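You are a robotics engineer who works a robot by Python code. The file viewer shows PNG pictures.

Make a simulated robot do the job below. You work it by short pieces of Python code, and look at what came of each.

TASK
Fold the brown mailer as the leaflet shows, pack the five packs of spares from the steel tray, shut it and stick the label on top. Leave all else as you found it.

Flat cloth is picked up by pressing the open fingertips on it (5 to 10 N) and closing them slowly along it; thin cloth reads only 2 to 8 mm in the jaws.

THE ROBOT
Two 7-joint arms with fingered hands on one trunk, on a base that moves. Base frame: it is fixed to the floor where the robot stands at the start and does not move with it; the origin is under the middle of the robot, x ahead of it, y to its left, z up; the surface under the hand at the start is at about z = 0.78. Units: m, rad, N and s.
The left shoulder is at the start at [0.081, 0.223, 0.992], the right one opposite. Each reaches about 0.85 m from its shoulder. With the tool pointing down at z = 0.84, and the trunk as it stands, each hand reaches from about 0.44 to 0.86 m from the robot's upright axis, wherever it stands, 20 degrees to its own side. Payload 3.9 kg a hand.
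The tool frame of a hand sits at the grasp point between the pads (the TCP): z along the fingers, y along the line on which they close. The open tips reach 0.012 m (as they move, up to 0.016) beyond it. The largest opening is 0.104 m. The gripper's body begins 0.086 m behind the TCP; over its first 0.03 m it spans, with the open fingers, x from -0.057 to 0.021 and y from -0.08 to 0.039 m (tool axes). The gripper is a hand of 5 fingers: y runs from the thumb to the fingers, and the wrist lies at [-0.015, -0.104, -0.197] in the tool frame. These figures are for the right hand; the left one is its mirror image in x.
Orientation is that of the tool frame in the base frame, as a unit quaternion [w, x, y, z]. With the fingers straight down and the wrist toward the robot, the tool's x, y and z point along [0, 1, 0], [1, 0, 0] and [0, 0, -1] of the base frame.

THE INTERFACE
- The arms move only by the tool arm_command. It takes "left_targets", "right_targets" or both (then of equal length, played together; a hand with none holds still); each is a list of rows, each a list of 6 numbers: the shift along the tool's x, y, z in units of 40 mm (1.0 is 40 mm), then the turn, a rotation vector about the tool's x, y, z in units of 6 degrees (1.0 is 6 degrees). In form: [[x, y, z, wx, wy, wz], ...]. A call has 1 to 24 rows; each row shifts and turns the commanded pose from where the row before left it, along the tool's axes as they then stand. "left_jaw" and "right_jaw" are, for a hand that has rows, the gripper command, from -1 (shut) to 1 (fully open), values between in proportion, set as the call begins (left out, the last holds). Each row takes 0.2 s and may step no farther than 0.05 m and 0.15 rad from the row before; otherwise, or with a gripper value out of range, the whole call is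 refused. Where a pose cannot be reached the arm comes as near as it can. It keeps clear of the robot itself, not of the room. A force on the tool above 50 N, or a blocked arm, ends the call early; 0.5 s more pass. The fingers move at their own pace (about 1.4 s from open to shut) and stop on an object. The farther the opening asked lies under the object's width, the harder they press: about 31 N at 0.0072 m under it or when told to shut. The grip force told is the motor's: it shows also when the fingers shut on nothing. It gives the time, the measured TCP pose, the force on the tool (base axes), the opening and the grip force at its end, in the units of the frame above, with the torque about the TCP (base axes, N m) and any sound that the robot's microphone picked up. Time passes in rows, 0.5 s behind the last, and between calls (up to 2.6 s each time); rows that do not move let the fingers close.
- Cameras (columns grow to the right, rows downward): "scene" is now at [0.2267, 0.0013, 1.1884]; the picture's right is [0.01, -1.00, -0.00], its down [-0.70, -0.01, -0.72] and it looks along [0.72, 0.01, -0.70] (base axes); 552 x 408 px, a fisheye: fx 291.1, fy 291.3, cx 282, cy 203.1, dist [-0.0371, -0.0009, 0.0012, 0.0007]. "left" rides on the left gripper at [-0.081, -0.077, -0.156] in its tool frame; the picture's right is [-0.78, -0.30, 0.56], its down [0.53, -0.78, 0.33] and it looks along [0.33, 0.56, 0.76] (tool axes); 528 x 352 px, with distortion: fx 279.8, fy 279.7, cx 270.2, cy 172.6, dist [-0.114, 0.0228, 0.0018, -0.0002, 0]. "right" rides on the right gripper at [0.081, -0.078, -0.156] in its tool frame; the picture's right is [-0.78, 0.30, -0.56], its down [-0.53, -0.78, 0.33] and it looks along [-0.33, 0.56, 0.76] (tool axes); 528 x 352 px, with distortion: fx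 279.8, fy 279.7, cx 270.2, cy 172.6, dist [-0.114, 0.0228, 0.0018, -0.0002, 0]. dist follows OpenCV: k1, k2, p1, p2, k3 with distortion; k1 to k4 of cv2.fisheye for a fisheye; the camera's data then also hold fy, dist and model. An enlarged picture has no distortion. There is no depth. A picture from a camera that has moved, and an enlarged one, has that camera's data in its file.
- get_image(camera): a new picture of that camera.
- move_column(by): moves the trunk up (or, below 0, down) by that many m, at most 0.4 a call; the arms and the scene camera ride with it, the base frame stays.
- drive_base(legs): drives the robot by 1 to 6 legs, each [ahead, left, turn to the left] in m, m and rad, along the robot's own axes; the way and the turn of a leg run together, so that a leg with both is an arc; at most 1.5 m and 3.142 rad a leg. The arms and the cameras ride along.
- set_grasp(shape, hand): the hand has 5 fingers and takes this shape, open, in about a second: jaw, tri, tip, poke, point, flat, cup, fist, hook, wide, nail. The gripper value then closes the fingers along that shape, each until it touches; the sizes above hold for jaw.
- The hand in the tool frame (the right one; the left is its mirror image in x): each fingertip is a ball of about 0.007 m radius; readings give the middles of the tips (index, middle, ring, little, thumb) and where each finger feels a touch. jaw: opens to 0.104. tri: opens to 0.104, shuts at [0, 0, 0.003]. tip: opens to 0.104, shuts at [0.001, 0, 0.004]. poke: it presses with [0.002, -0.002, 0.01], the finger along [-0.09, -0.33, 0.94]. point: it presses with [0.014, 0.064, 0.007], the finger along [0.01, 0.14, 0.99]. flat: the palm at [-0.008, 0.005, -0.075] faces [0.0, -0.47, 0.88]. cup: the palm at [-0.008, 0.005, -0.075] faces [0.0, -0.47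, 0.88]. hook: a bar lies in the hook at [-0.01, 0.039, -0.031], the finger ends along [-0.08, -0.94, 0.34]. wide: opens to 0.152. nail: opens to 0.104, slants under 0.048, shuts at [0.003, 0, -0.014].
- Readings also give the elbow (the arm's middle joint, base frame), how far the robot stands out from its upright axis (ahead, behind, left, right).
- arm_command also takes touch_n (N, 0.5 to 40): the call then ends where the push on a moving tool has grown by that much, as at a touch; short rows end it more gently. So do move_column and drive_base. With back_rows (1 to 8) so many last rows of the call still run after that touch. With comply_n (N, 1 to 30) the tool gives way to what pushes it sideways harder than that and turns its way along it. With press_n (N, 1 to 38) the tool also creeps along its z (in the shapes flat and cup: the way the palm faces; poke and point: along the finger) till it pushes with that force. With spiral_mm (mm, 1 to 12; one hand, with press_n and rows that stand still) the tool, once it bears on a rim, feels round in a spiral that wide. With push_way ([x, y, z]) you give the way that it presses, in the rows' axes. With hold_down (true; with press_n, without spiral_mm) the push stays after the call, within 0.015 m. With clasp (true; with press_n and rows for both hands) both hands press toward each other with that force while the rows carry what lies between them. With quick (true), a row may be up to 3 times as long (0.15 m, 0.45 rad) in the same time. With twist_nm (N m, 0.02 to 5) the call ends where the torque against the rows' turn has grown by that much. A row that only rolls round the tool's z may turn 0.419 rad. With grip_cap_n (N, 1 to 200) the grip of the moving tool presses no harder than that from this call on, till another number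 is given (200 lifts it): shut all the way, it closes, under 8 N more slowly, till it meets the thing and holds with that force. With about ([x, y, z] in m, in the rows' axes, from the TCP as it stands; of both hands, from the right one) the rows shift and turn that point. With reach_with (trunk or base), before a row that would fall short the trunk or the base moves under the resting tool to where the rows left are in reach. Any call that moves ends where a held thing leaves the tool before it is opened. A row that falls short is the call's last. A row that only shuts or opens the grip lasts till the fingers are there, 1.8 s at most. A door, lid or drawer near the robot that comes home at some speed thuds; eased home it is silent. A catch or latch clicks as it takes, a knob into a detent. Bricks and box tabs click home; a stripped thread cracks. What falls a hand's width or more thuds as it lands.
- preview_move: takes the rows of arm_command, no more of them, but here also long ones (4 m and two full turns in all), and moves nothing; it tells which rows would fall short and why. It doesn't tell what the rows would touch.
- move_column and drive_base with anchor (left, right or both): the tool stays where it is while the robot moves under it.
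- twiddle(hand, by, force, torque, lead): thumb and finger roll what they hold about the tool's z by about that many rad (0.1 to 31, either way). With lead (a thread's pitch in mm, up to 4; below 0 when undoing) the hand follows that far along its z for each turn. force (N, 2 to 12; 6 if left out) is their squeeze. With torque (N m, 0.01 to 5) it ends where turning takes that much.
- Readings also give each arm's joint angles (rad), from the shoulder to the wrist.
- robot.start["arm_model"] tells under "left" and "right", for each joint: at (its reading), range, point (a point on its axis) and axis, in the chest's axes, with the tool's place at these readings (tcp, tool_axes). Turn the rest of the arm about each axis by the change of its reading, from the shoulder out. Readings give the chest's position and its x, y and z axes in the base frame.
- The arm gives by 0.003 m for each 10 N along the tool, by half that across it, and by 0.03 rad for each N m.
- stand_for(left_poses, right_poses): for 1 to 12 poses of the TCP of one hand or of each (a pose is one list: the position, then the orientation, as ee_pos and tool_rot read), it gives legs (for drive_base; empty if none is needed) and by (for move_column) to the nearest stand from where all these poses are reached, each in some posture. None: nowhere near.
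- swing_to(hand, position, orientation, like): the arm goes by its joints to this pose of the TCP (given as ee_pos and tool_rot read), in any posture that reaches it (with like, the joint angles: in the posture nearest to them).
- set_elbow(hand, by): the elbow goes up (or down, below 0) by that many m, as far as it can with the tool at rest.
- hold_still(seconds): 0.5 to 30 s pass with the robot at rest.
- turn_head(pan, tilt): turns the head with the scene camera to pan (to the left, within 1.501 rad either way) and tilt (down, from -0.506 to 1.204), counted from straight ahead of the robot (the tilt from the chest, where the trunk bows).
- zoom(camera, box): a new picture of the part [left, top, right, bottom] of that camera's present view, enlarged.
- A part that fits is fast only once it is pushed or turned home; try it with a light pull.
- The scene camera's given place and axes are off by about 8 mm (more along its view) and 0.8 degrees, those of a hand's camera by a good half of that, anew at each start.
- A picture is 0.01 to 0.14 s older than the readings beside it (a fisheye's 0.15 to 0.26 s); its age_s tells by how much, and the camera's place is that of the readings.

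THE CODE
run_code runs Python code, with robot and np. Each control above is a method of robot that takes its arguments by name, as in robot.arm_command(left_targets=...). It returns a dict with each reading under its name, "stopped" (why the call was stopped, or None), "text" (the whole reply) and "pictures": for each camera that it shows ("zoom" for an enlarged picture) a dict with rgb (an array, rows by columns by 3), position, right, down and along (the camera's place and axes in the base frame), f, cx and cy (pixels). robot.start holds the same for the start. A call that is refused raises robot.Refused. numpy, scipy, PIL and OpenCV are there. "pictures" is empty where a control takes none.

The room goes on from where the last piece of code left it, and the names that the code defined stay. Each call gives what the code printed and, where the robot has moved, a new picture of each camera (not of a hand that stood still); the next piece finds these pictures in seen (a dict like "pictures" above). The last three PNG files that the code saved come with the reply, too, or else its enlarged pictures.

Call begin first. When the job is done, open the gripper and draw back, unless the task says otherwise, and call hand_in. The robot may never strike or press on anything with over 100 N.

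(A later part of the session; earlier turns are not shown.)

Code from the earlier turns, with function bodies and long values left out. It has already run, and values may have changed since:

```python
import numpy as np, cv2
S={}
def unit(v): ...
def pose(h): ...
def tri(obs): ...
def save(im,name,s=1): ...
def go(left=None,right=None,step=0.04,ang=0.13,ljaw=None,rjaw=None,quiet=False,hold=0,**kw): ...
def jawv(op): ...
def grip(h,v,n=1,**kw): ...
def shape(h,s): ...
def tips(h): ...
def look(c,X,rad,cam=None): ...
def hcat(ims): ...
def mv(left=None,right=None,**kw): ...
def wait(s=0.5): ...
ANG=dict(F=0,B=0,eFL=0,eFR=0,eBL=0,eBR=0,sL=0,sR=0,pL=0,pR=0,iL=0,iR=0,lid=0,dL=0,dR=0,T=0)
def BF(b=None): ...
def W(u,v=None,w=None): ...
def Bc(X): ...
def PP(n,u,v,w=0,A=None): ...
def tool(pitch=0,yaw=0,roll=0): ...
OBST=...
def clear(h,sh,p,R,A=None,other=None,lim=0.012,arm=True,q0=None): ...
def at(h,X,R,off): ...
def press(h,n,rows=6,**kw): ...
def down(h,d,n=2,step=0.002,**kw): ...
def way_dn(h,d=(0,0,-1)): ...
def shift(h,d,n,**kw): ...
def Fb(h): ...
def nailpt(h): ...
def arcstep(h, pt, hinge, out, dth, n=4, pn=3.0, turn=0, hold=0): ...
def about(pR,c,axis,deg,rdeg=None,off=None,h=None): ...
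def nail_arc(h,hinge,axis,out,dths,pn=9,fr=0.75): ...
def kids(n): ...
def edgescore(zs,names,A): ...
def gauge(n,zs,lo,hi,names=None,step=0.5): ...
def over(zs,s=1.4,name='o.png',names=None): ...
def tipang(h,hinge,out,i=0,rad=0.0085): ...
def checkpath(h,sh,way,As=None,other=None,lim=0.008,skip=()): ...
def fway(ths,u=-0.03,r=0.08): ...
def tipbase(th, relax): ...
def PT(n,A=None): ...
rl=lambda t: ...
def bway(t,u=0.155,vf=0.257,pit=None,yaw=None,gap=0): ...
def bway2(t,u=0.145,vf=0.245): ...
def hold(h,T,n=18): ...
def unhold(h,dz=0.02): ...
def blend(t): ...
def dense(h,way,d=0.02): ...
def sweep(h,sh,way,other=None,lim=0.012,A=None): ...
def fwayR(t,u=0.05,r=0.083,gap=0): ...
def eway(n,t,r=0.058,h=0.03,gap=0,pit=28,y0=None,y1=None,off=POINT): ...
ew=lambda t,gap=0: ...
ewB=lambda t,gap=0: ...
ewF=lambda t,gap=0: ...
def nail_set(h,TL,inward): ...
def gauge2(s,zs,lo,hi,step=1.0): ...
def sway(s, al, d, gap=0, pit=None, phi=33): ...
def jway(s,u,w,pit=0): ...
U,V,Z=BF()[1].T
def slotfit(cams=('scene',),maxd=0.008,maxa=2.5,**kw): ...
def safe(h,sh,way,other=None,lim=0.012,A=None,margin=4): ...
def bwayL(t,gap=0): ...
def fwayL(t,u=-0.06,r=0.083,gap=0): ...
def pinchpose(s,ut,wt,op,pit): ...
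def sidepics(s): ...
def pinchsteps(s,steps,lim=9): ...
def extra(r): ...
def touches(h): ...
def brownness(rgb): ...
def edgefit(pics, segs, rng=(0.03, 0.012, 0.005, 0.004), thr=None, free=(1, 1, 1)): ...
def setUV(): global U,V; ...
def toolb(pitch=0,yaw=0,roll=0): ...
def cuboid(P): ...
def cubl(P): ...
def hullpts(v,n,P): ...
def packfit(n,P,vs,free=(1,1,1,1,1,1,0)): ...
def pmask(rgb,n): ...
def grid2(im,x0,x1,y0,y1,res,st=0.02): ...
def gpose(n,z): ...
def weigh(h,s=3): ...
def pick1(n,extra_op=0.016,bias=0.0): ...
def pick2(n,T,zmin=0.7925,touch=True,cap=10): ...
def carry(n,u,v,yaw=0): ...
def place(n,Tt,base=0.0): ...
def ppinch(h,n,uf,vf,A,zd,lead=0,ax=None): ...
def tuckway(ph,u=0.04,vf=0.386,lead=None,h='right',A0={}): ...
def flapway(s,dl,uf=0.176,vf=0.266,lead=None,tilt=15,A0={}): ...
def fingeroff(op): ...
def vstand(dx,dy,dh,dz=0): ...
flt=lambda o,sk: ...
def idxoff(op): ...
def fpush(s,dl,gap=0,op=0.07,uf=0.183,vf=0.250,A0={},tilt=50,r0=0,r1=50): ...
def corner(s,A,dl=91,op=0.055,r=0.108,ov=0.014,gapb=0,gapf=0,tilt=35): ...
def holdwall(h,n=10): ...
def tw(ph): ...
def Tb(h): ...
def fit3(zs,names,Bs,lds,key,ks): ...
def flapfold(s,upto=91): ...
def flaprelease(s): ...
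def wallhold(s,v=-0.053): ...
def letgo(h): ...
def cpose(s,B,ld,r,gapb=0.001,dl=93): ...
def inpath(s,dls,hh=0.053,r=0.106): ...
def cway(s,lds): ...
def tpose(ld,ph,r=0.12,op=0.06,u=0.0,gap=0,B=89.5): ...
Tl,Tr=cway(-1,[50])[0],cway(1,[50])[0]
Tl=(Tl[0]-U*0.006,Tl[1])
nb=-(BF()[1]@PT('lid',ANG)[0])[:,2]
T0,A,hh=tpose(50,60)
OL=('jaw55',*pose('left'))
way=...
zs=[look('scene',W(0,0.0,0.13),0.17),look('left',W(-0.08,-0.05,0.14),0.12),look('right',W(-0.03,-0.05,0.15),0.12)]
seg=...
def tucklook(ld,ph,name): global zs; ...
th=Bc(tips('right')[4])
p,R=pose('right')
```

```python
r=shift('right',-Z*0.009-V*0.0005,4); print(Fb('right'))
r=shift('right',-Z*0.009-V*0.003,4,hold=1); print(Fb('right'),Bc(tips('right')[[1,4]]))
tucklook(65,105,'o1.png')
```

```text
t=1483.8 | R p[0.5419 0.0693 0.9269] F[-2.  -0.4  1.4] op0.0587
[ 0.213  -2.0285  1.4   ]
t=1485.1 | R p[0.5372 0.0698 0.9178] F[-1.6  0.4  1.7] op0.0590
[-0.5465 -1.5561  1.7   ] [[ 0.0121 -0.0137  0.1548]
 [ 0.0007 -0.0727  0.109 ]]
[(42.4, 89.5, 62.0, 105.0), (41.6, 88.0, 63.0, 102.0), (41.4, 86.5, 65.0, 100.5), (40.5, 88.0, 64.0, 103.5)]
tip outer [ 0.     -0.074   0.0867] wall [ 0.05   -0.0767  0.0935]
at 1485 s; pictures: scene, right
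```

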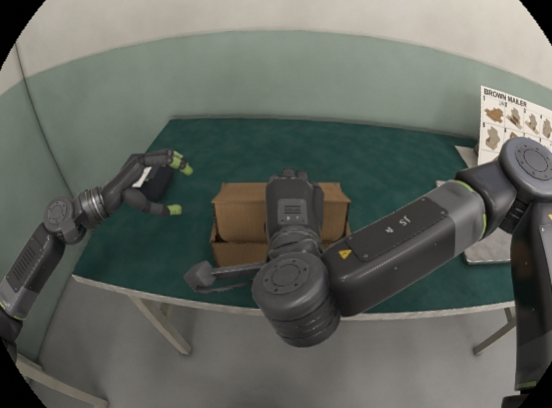

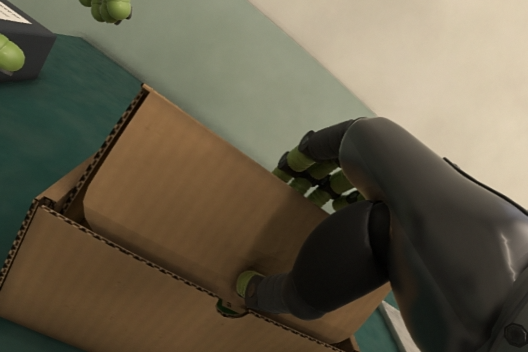

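View /workdir/runs/start0/o1.png

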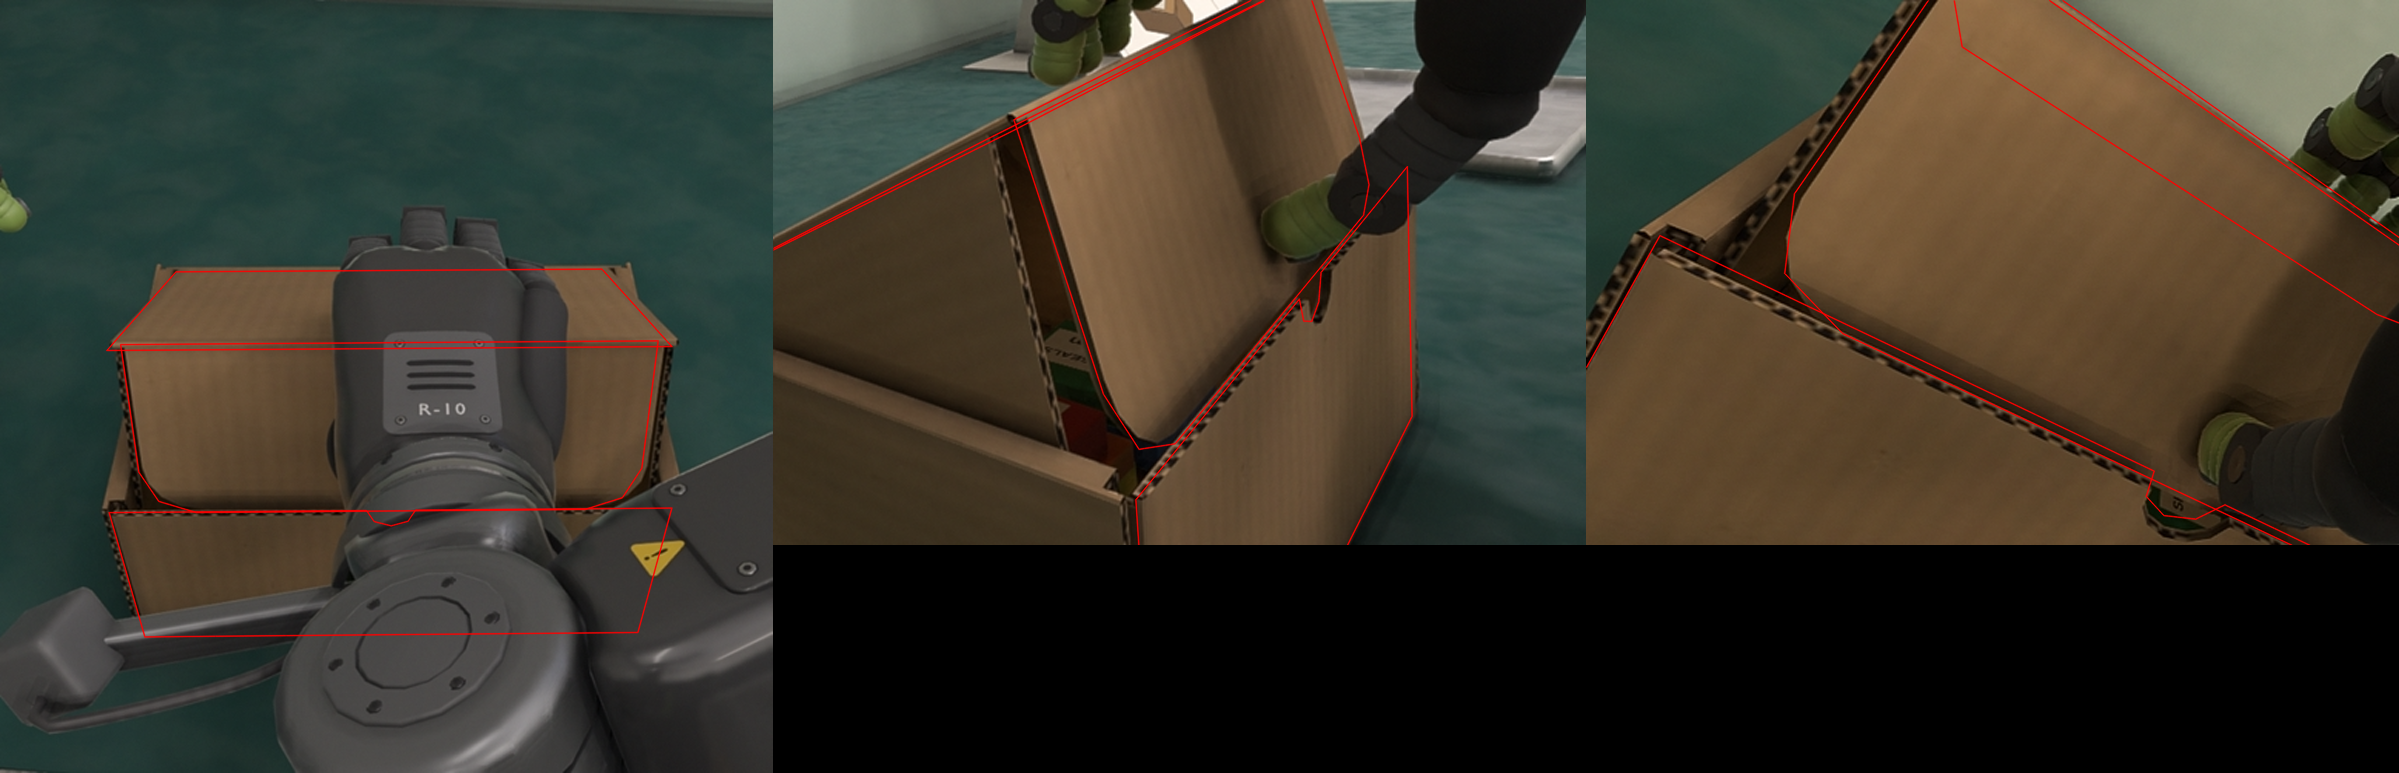

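```python
def lpose(ld,wt,r=0.109,B=89.5):
    A={**ANG,'B':B,'lid':ld}; f=Bc(PP('lid',0,0.172+r,-0.0105,A)).ravel(); dz=f[2]-wt; dv=np.sqrt(0.073**2-dz**2)
    y=unit(V*dv+Z*dz); x=-U; R=np.array([x,y,np.cross(x,y)]).T
    return at('right',W(f),R,(0,0.037,0.004))
print(Bc(lpose(62,0.109)[0]),Bc(pose('right')[0]))
for seg in ([(64,0.109),(66,0.110),(68,0.111)],[(71,0.112),(74,0.113),(77,0.114)],[(80,0.114),(83,0.114),(86,0.114)]):
    mv(right=[lpose(*x) for x in seg],step=0.005,ang=0.06,quiet=True); print(seg[-1],Fb('right'),Bc(tips('right')[[1,4]]).ravel())
    if np.linalg.norm(Fb('right'))>12: break
ANG.update(lid=seg[-1][0],T=93)
zs=[look('scene',W(0,-0.03,0.10),0.15),look('left',W(-0.06,-0.03,0.10),0.12),look('right',W(-0.06,-0.05,0.10),0.1)]
over(zs,s=1.4,name='o2.png',names=['lid','F'])
```

```text
[-0.     -0.0458  0.1343] [ 0.0005 -0.0449  0.1348]
(68, 0.111) [-0.2315  1.8293  2.5   ] [ 0.0117 -0.0188  0.1454  0.0001 -0.0855  0.1116]
(77, 0.114) [0.4006 1.0675 2.2   ] [ 0.0118 -0.0266  0.129   0.0002 -0.0999  0.1149]
(86, 0.114) [ 1.0953 -0.1019  1.5   ] [ 0.0109 -0.0304  0.1104 -0.0004 -0.1051  0.1133]
at 1490 s; pictures: scene, right
```

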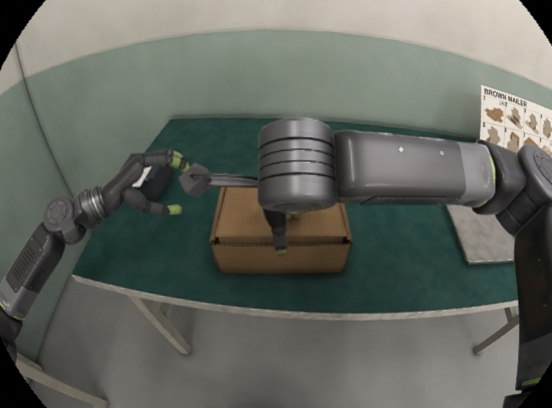

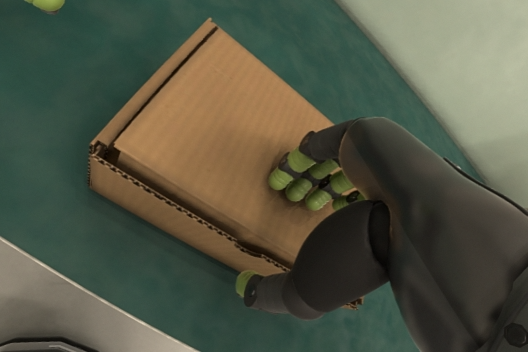

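View /workdir/runs/start0/o2.png

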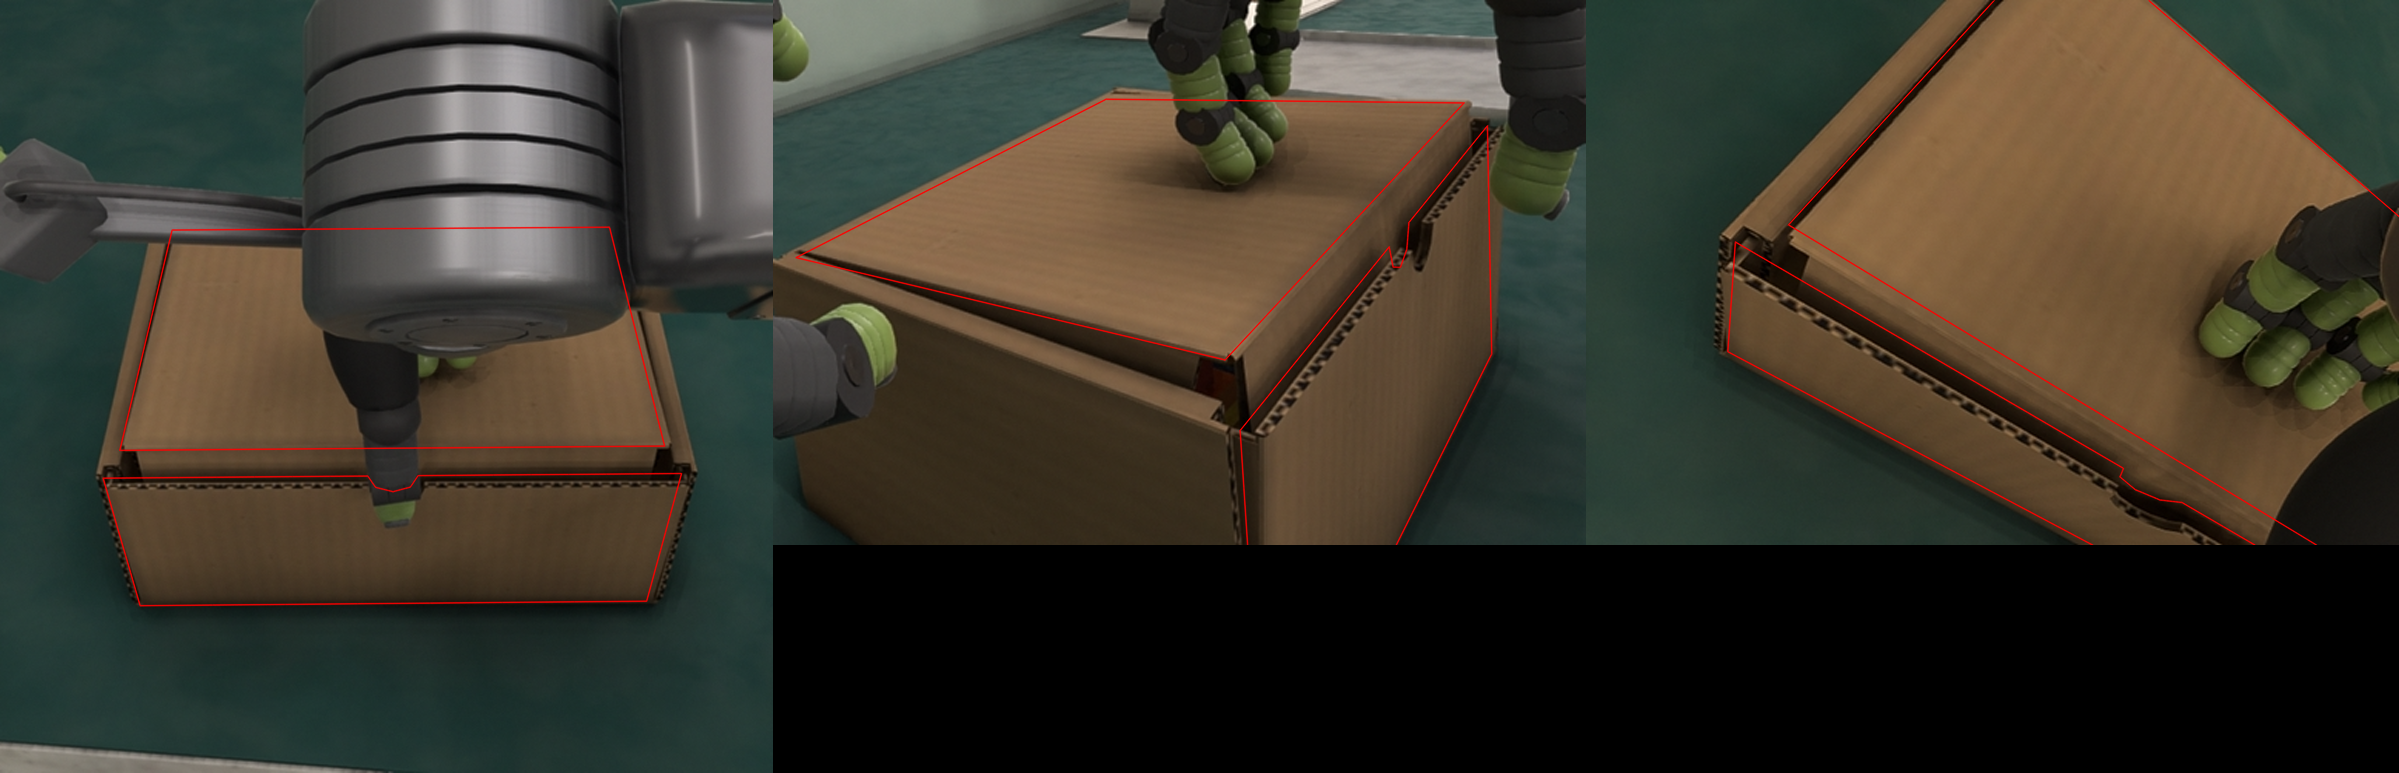

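```python
for ld in (88,90,91):
    r=go(right=lpose(ld,0.114),step=0.002,ang=0.06,quiet=True,hold=2); print(ld,Fb('right'),Bc(tips('right')[[0,1]]).ravel())
    if Fb('right')[2]>10: break
wait(3)
a=look('left',W(-0.06,-0.03,0.10),0.12)['rgb']
p,R=pose('right'); go(right=(p+Z*0.012,R),step=0.002,quiet=True); print(Fb('right')); go(right=(p+Z*0.06,R),step=0.012,quiet=True); wait(3)
b=look('left',W(-0.06,-0.03,0.10),0.12)['rgb']
save(hcat([a,b,look('right',W(-0.06,-0.05,0.10),0.1)['rgb']]),'a.png',1.3)
```

```text
88 [-0.5141  0.9517  2.5   ] [-0.0051 -0.0323  0.1087  0.0123 -0.0324  0.109 ]
90 [1.042  0.4052 2.    ] [-0.0054 -0.0314  0.1045  0.0114 -0.0316  0.1048]
91 [ 0.0533 -0.5071  1.    ] [-0.0056 -0.0312  0.1016  0.0117 -0.0309  0.1009]
[-1.2666  0.4191 -0.6   ]
at 1502 s; pictures: scene, right
```

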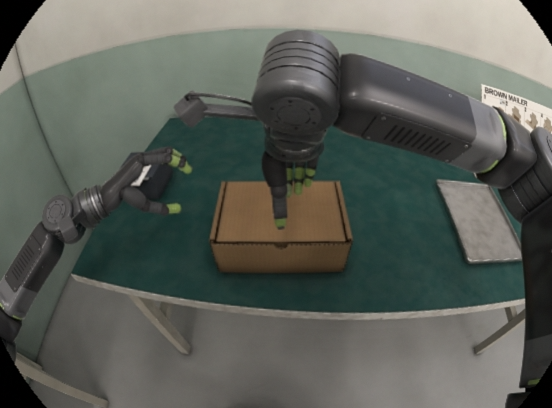

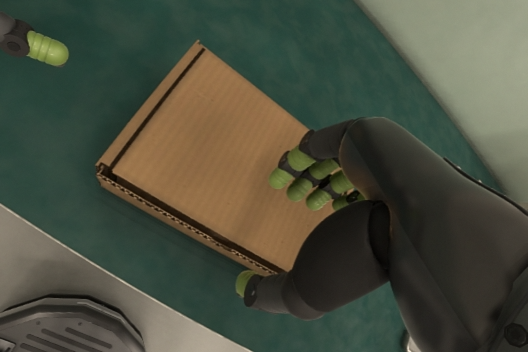

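View /workdir/runs/start0/a.png

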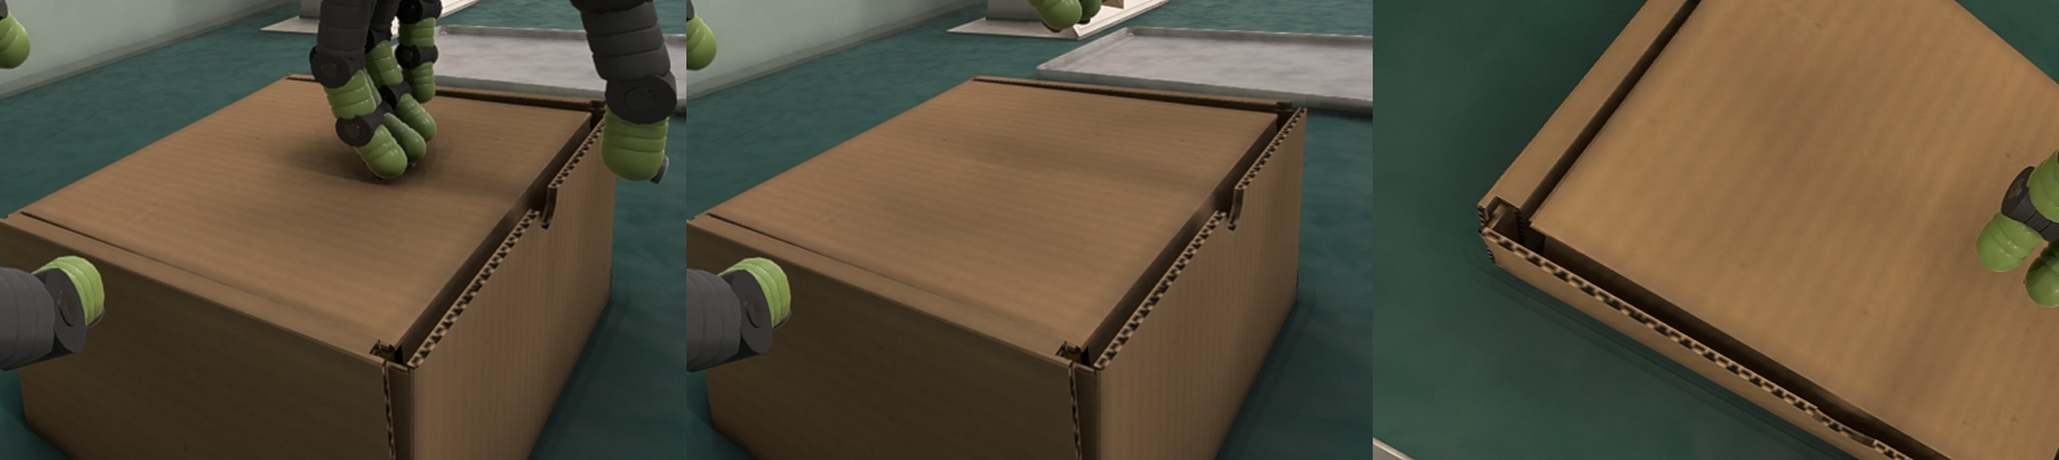

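View /workdir/runs/start0/leaf.png

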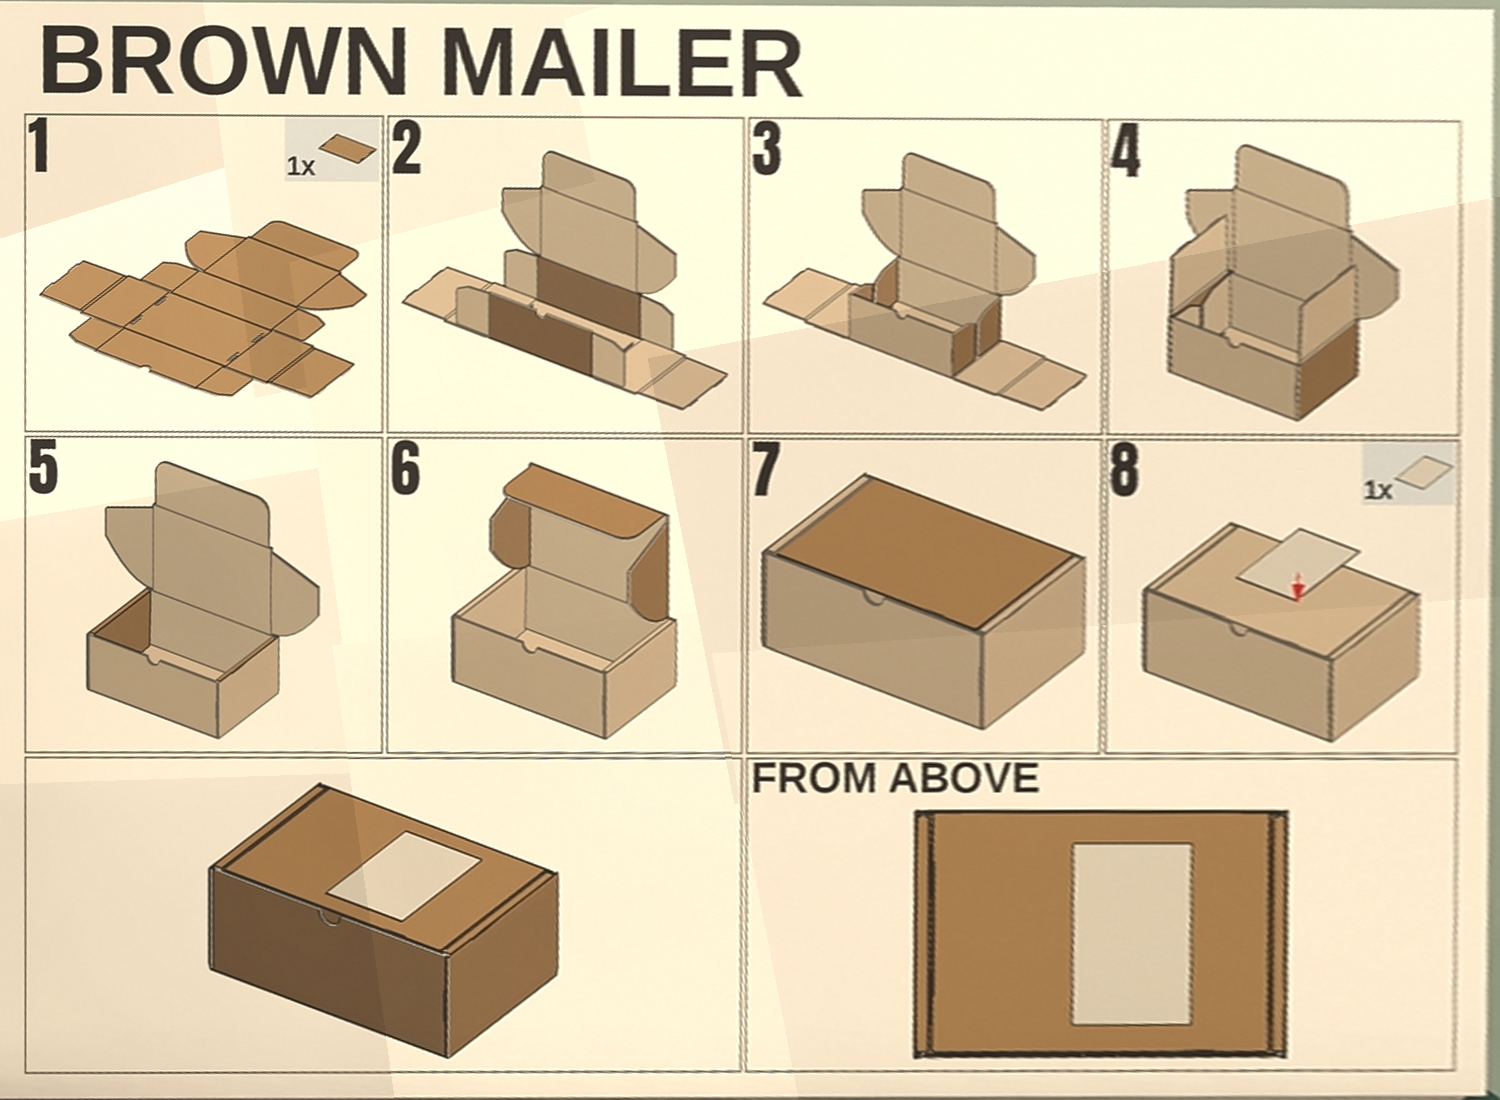

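```python
ANG.update(lid=91,T=88,dL=90,dR=90,F=87,B=89.5)
LC=np.array([0.71,0.452,0.853])
p,R=pose('left')
mv(right=(W(0.2,-0.06,0.2),tool(10,40)),left=[(p+Z*0.05-U*0.01,R),(np.array([0.58,0.36,0.99]),toolb(25,-30))],quiet=True,ljaw=1)
mv(left=(np.array([0.62,0.47,0.97]),toolb(10,10)),hold=2)
lv=[look('left',LC,0.11)]
mv(left=(np.array([0.58,0.49,0.90]),toolb(45,10)),hold=2)
lv.append(look('left',LC,0.11))
lv.append(look('scene',LC,0.12))
save(hcat([v['rgb'] for v in lv]),'a.png',1.4)
```

```text
t=1507.6 | L p[0.6205 0.469  0.969 ] F[ 0.1 -0.5  0.2] op0.0965
t=1511.1 | L p[0.5794 0.4901 0.8983] F[ 0.   0.3 -0.7] op0.0965
at 1513 s; pictures: scene, right, left
```

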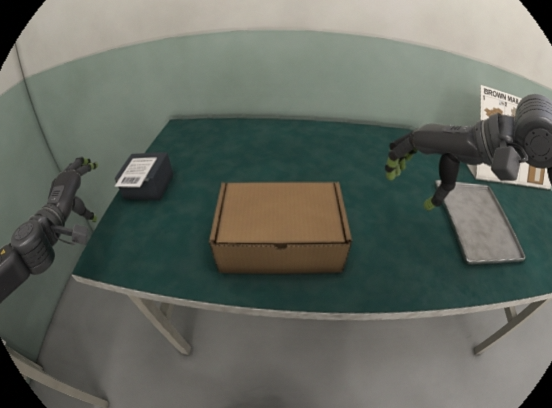

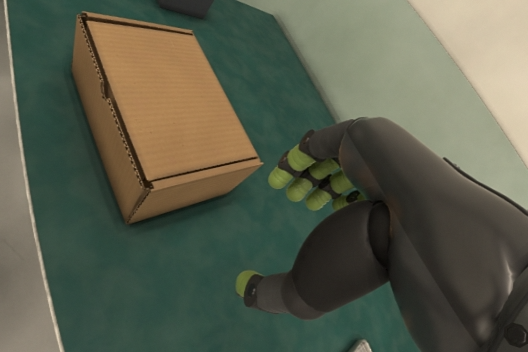

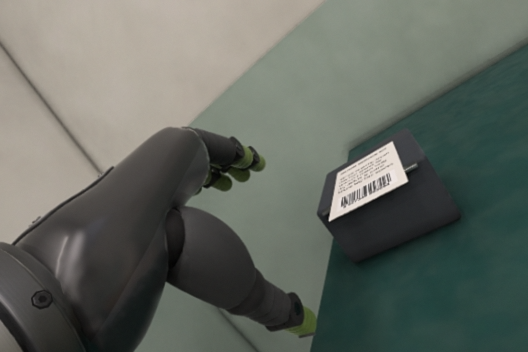

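View /workdir/runs/start0/a.png

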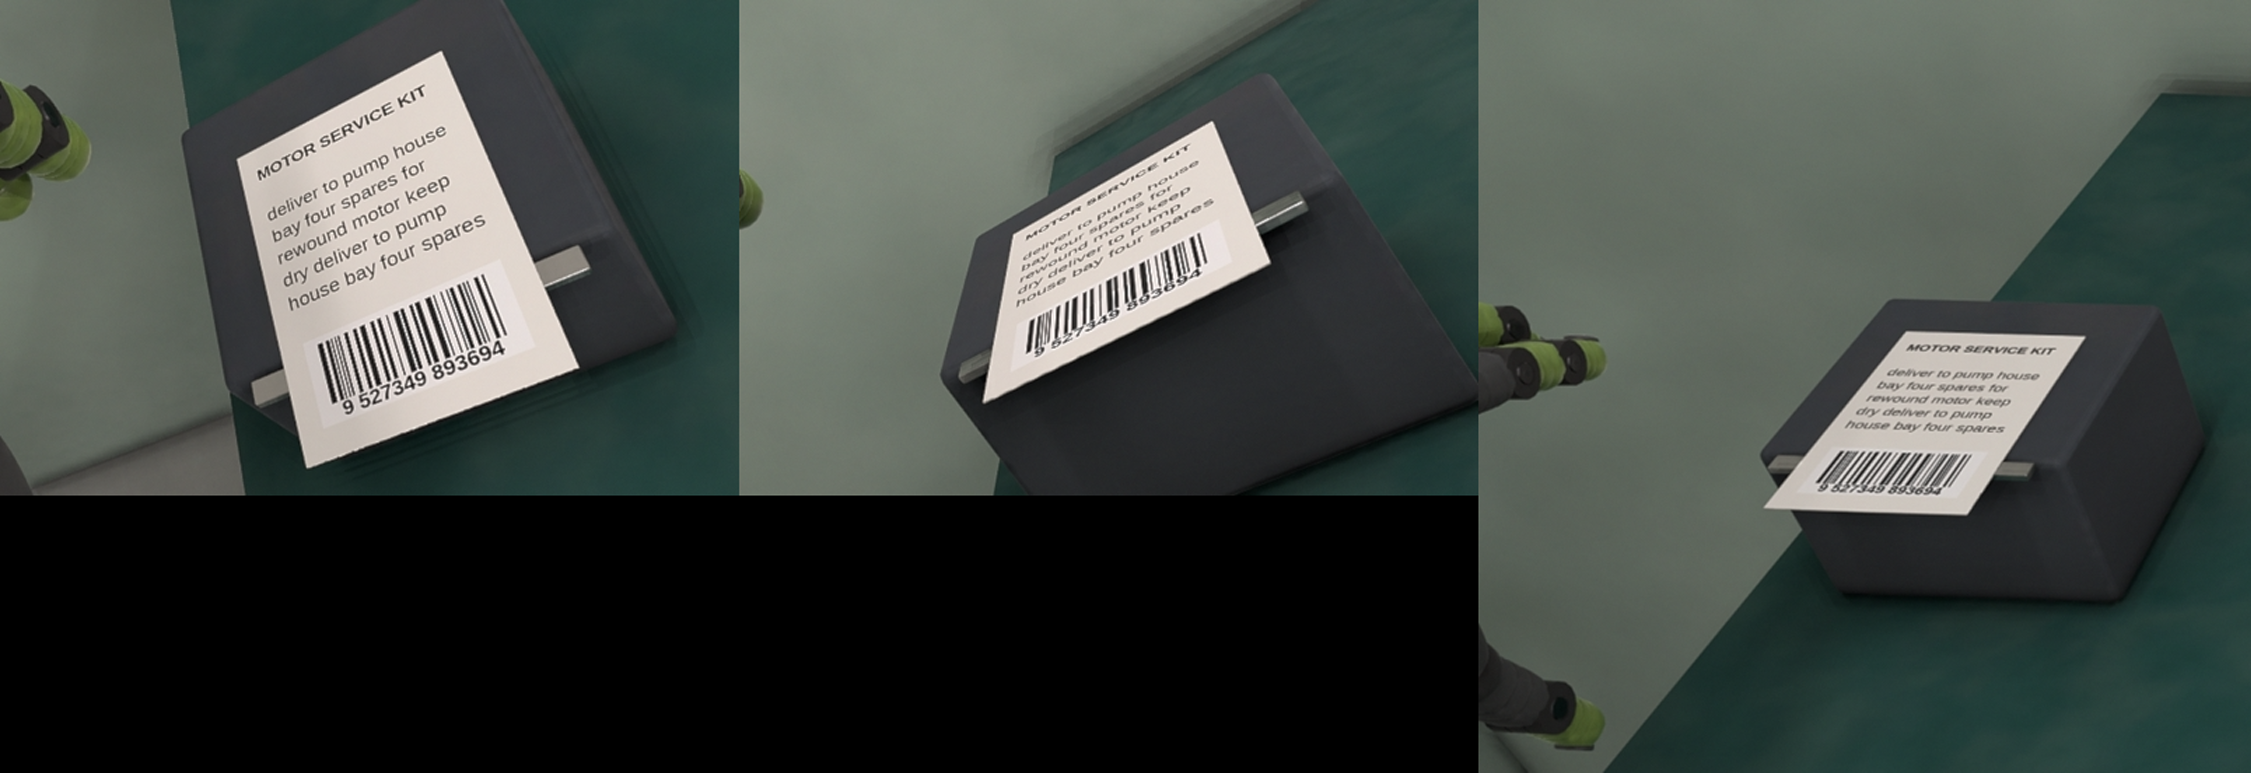

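```python
man=[[(237,158),(442,51),(579,368),(306,468)],[(1013-739,234),(1214-739,121),(1271-739,263),(983-739,403)],[(1905-1478,332),(2086-1478,336),(1967-1478,515),(1764-1478,507)]]
LB=[]
for k in range(4):
    X,e=tri([(lv[i],np.array(man[i][k])/1.4) for i in range(3)]); LB.append(X); print(X,np.round(np.array(e)*1000,1))
LB=np.array(LB); print([np.linalg.norm(LB[i]-LB[(i+1)%4]) for i in range(4)])
print('bar front right top',tri([(lv[0],np.array([590,264])/1.4),(lv[1],np.array([1308-739,203])/1.4),(lv[2],np.array([2032-1478,471])/1.4)]))
print('bar front left top',tri([(lv[0],np.array([255,402])/1.4),(lv[1],np.array([959-739,374])/1.4),(lv[2],np.array([1768-1478,467])/1.4)]))
nearm=(LB[2]+LB[3])/2; ax=unit((LB[0]+LB[1])/2-nearm); lyaw=np.degrees(np.arctan2(ax[1],ax[0])); print(nearm,ax,lyaw)
OBST['disp']=([0.683,0.39,0.78],[0.80,0.512,0.852])
for pit in (55,62,68):
    T=at('left',nearm+ax*0.013,toolb(pit,lyaw),(0,0,0.003))
    print(pit,clear('left','jaw24',*T,A=ANG,lim=0.03))
```

```text
[0.7632 0.4862 0.8538] [0.8 0.6 1. ]
[0.7658 0.4096 0.8536] [0.6 1.  1.2]
[0.6511 0.4058 0.8535] [0.4 0.7 0.9]
[0.6492 0.4825 0.8534] [0.5 0.7 1.1]
[np.float64(0.07666553372545523), np.float64(0.11470612681722232), np.float64(0.07679663646853153), np.float64(0.11411387068584701)]
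bar front right top (array([0.6786, 0.3943, 0.8514]), [0.0007672450041832494, 0.0014214592436013048, 0.001979579337981992])
bar front left top (array([0.6736, 0.495 , 0.8528]), [0.00039576249882708687, 0.0004690442449077074, 0.0007159273383900884])
[0.6501 0.4441 0.8535] [0.9995 0.0329 0.0019] 1.8825678361917877
55 ({'disp:f0': 11.1, 'disp:f3': 27.7, 'disp:f1': 11.4, 'disp:thumb': 24.3, 'disp:f2': 15.2}, array([ 0.9729,  1.1737, -1.0134,  1.727 , -0.6795, -0.4712,  1.9637]))
62 ({'table:wrist': 23.5, 'disp:f0': 13.1, 'disp:f3': 29.5, 'disp:f1': 13.4, 'disp:thumb': 22.2, 'disp:f2': 17.1}, array([ 0.8962,  1.1416, -0.9834,  1.6903, -1.0226, -0.5421,  2.2424]))
68 ({'table:wrist': -0.0, 'table:flange': 26.2, 'table:fore': 11.8, 'disp:f2': 18.7, 'disp:f1': 15.0, 'disp:thumb': 20.3, 'disp:f0': 14.8}, array([ 0.8562,  1.1077, -0.9803,  1.6436, -1.2528, -0.63  ,  2.4254]))
at 1513 s; pictures: none, as the robot has not moved
```

```python
TLb=at('left',nearm+ax*0.0135,toolb(62,lyaw),(0,0,0.003))
mv(left=(TLb[0]-ax*0.07+Z*0.01,TLb[1]),step=0.02,ang=0.08,quiet=True)
shape('left','tri'); grip('left',jawv(0.024),6)
go(left=(TLb[0]-ax*0.035,TLb[1]),step=0.01,quiet=True); go(left=(TLb[0]-ax*0.03,TLb[1]),quiet=True)
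p,R=pose('left'); print((tips('left')-p)@R, tips('left'),S['left_opening'],Fb('left'))
save(hcat([look('left',nearm,0.08)['rgb'],look('scene',nearm,0.1)['rgb']]),'b.png',1.4)
```

```text
t=1518.5 | L p[0.593  0.4424 0.8654] F[-0.3 -0.4 -0.5] op0.0967
t=1521.2 | L p[0.593  0.4424 0.8653] F[0.1 0.1 0.3] op0.0234
[[-0.0088  0.0194  0.0041]
 [ 0.0095  0.0194  0.0042]
 [ 0.0253 -0.0072 -0.0563]
 [ 0.0358 -0.0083 -0.0608]
 [-0.0007 -0.0193  0.0039]] [[0.6433 0.4349 0.8689]
 [0.6429 0.4532 0.8689]
 [0.5765 0.4671 0.8734]
 [0.5717 0.4775 0.8746]
 [0.6249 0.4426 0.8347]] 0.0234 [ 0.2617 -0.4261  0.2   ]
at 1523 s; pictures: scene, left, b.png
```

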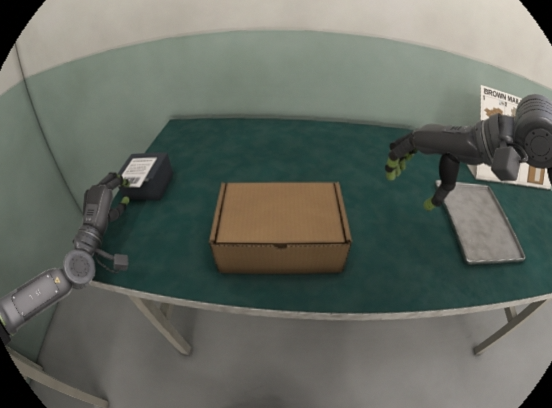

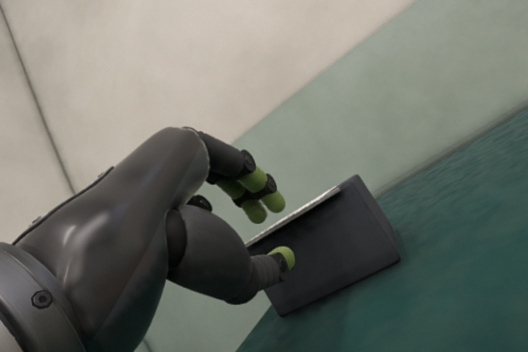

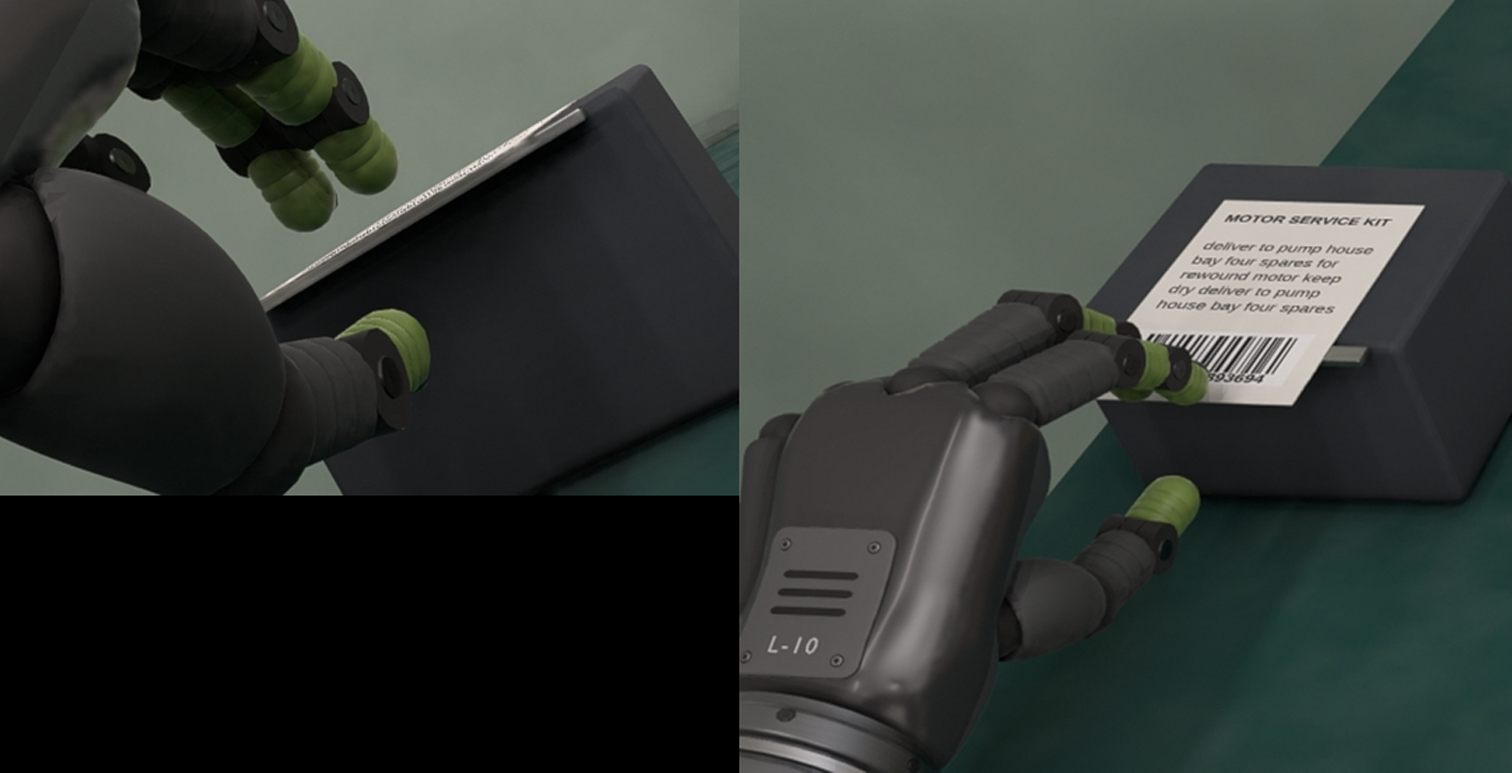

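```python
T=(TLb[0]+Z*0.0012,TLb[1])
go(left=T,step=0.005,quiet=True,hold=1); go(left=T,quiet=True); t=tips('left'); print((t[0]+t[1])/4+t[4]/2,Fb('left'))
grip('left',-1,10,grip_cap_n=6); print(tips('left')[[0,1,4]],S['left_finger_force'],S['left_touch'])
save(hcat([look('left',nearm,0.08)['rgb'],look('scene',nearm,0.1)['rgb']]),'b.png',1.4)
```

```text
[0.6659 0.445  0.8555] [-0.7966  0.0741  0.2   ]
t=1528.8 | L p[0.6603 0.4453 0.857 ] F[ 1.1 -0.1  1.9] op0.0018
[[0.6665 0.4364 0.8604]
 [0.6659 0.4544 0.8604]
 [0.6582 0.4455 0.8483]] 5.9 [[-0.0092, 0.0011, 0.0061], [0.006, 0.0029, 0.0087], None, None, [-0.0001, -0.0078, -0.008]]
at 1529 s; pictures: scene, left, b.png
```

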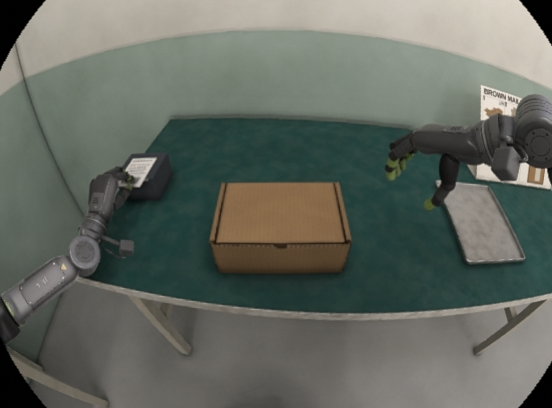

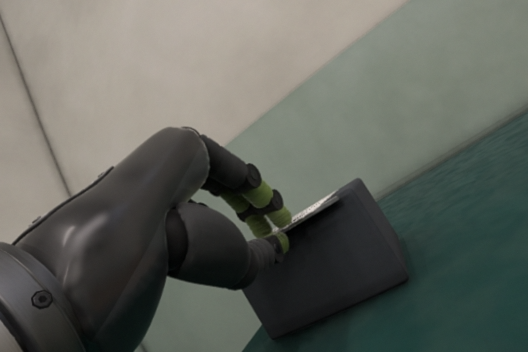

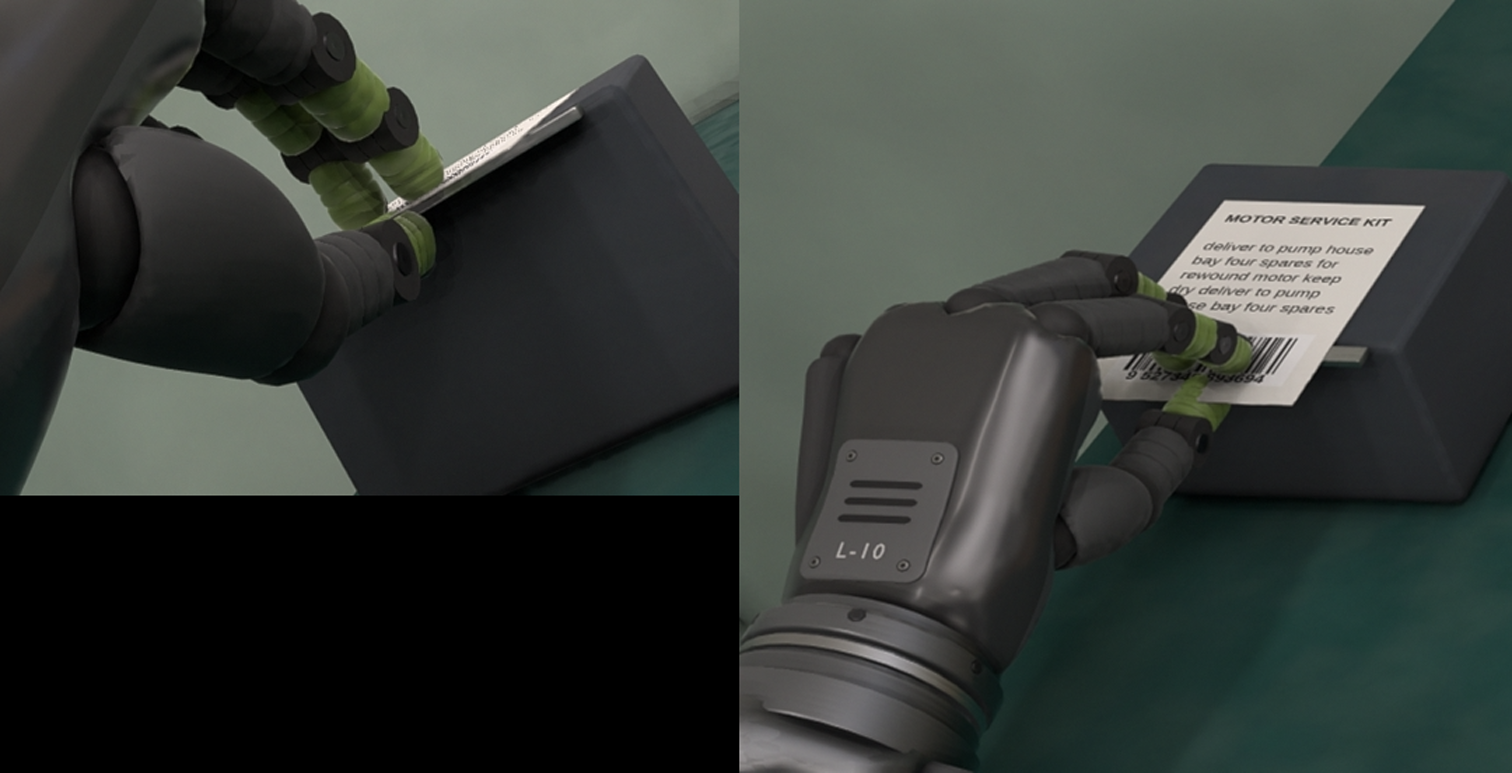

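```python
for k in range(4):
    r=shift('left',Z*0.004,3); 
    if np.linalg.norm(S['left_contact_force'])>7: break
print(S['left_touch'],S['left_opening'])
save(hcat([look('left',nearm+ax*0.03,0.08)['rgb'],look('scene',nearm+ax*0.03,0.1)['rgb'],look('right',nearm+ax*0.03,0.12)['rgb']]),'b.png',1.3)
```

```text
t=1529.9 | L p[0.6607 0.4457 0.8619] F[0.7 0.8 0.5] op0.0017
t=1530.8 | L p[0.662  0.445  0.8662] F[0.4 0.6 0.5] op0.0016
t=1531.7 | L p[0.6623 0.4446 0.8707] F[ 0.1 -0.7  0. ] op0.0015
t=1532.5 | L p[0.6615 0.4449 0.8733] F[ 0.5 -0.8  0.7] op0.0012
[[-0.0091, 0.0006, 0.0044], [0.0086, 0.0003, 0.0049], None, None, [0.0003, -0.0032, -0.0002]] 0.0012
Traceback (most recent call last):
  File "code175", line 5, in <module>
    save(hcat([look('left',nearm+ax*0.03,0.08)['rgb'],look('scene',nearm+ax*0.03,0.1)['rgb'],look('right',nearm+ax*0.03,0.12)['rgb']]),'b.png',1.3)
                                                                                             ~~~~^^^^^^^^^^^^^^^^^^^^^^^^^^^^
Refused: -9 is not a number from 0 to 352
at 1532 s; pictures: scene, left, 1844_zoom.png, 1846_zoom.png
```

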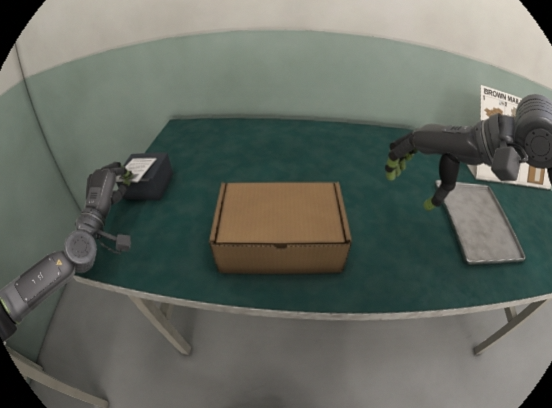

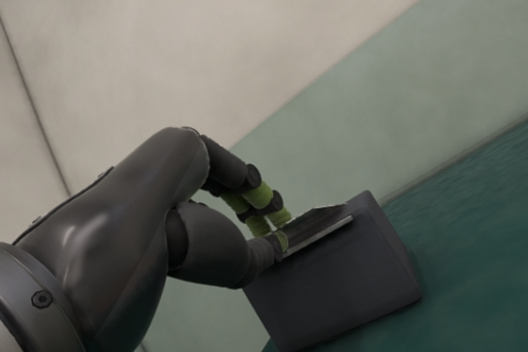

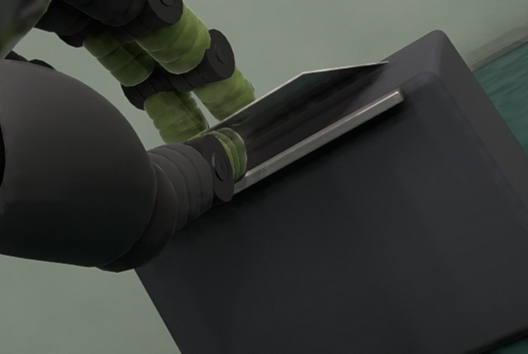

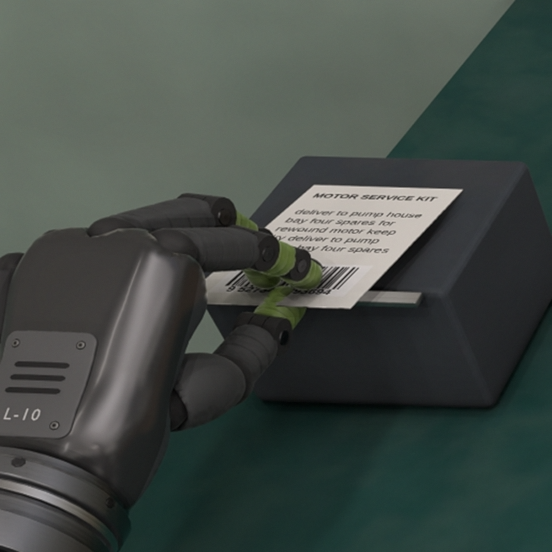

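```python
p,R=pose('left')
mv(left=[(p+Z*0.02-ax*0.003,toolb(66,lyaw)),(p+Z*0.045-ax*0.01,toolb(72,lyaw)),(p+Z*0.075-ax*0.02,toolb(76,lyaw))],step=0.006,ang=0.04,hold=2)
print(S['left_touch'],S['left_opening'])
p,R=pose('left')
save(hcat([look('left',p+R[:,2]*0.04,0.1)['rgb'],look('scene',p+R[:,2]*0.04,0.12)['rgb']]),'b.png',1.4)
```

```text
t=1535.9 | L p[0.6424 0.4442 0.9477] F[-0.3  0.3  0.7] op0.0011
[[-0.0093, -0.001, 0.0022], [0.0082, -0.0012, 0.0032], None, None, [0.0005, -0.0009, 0.002]] 0.0011
at 1536 s; pictures: scene, left, b.png
```

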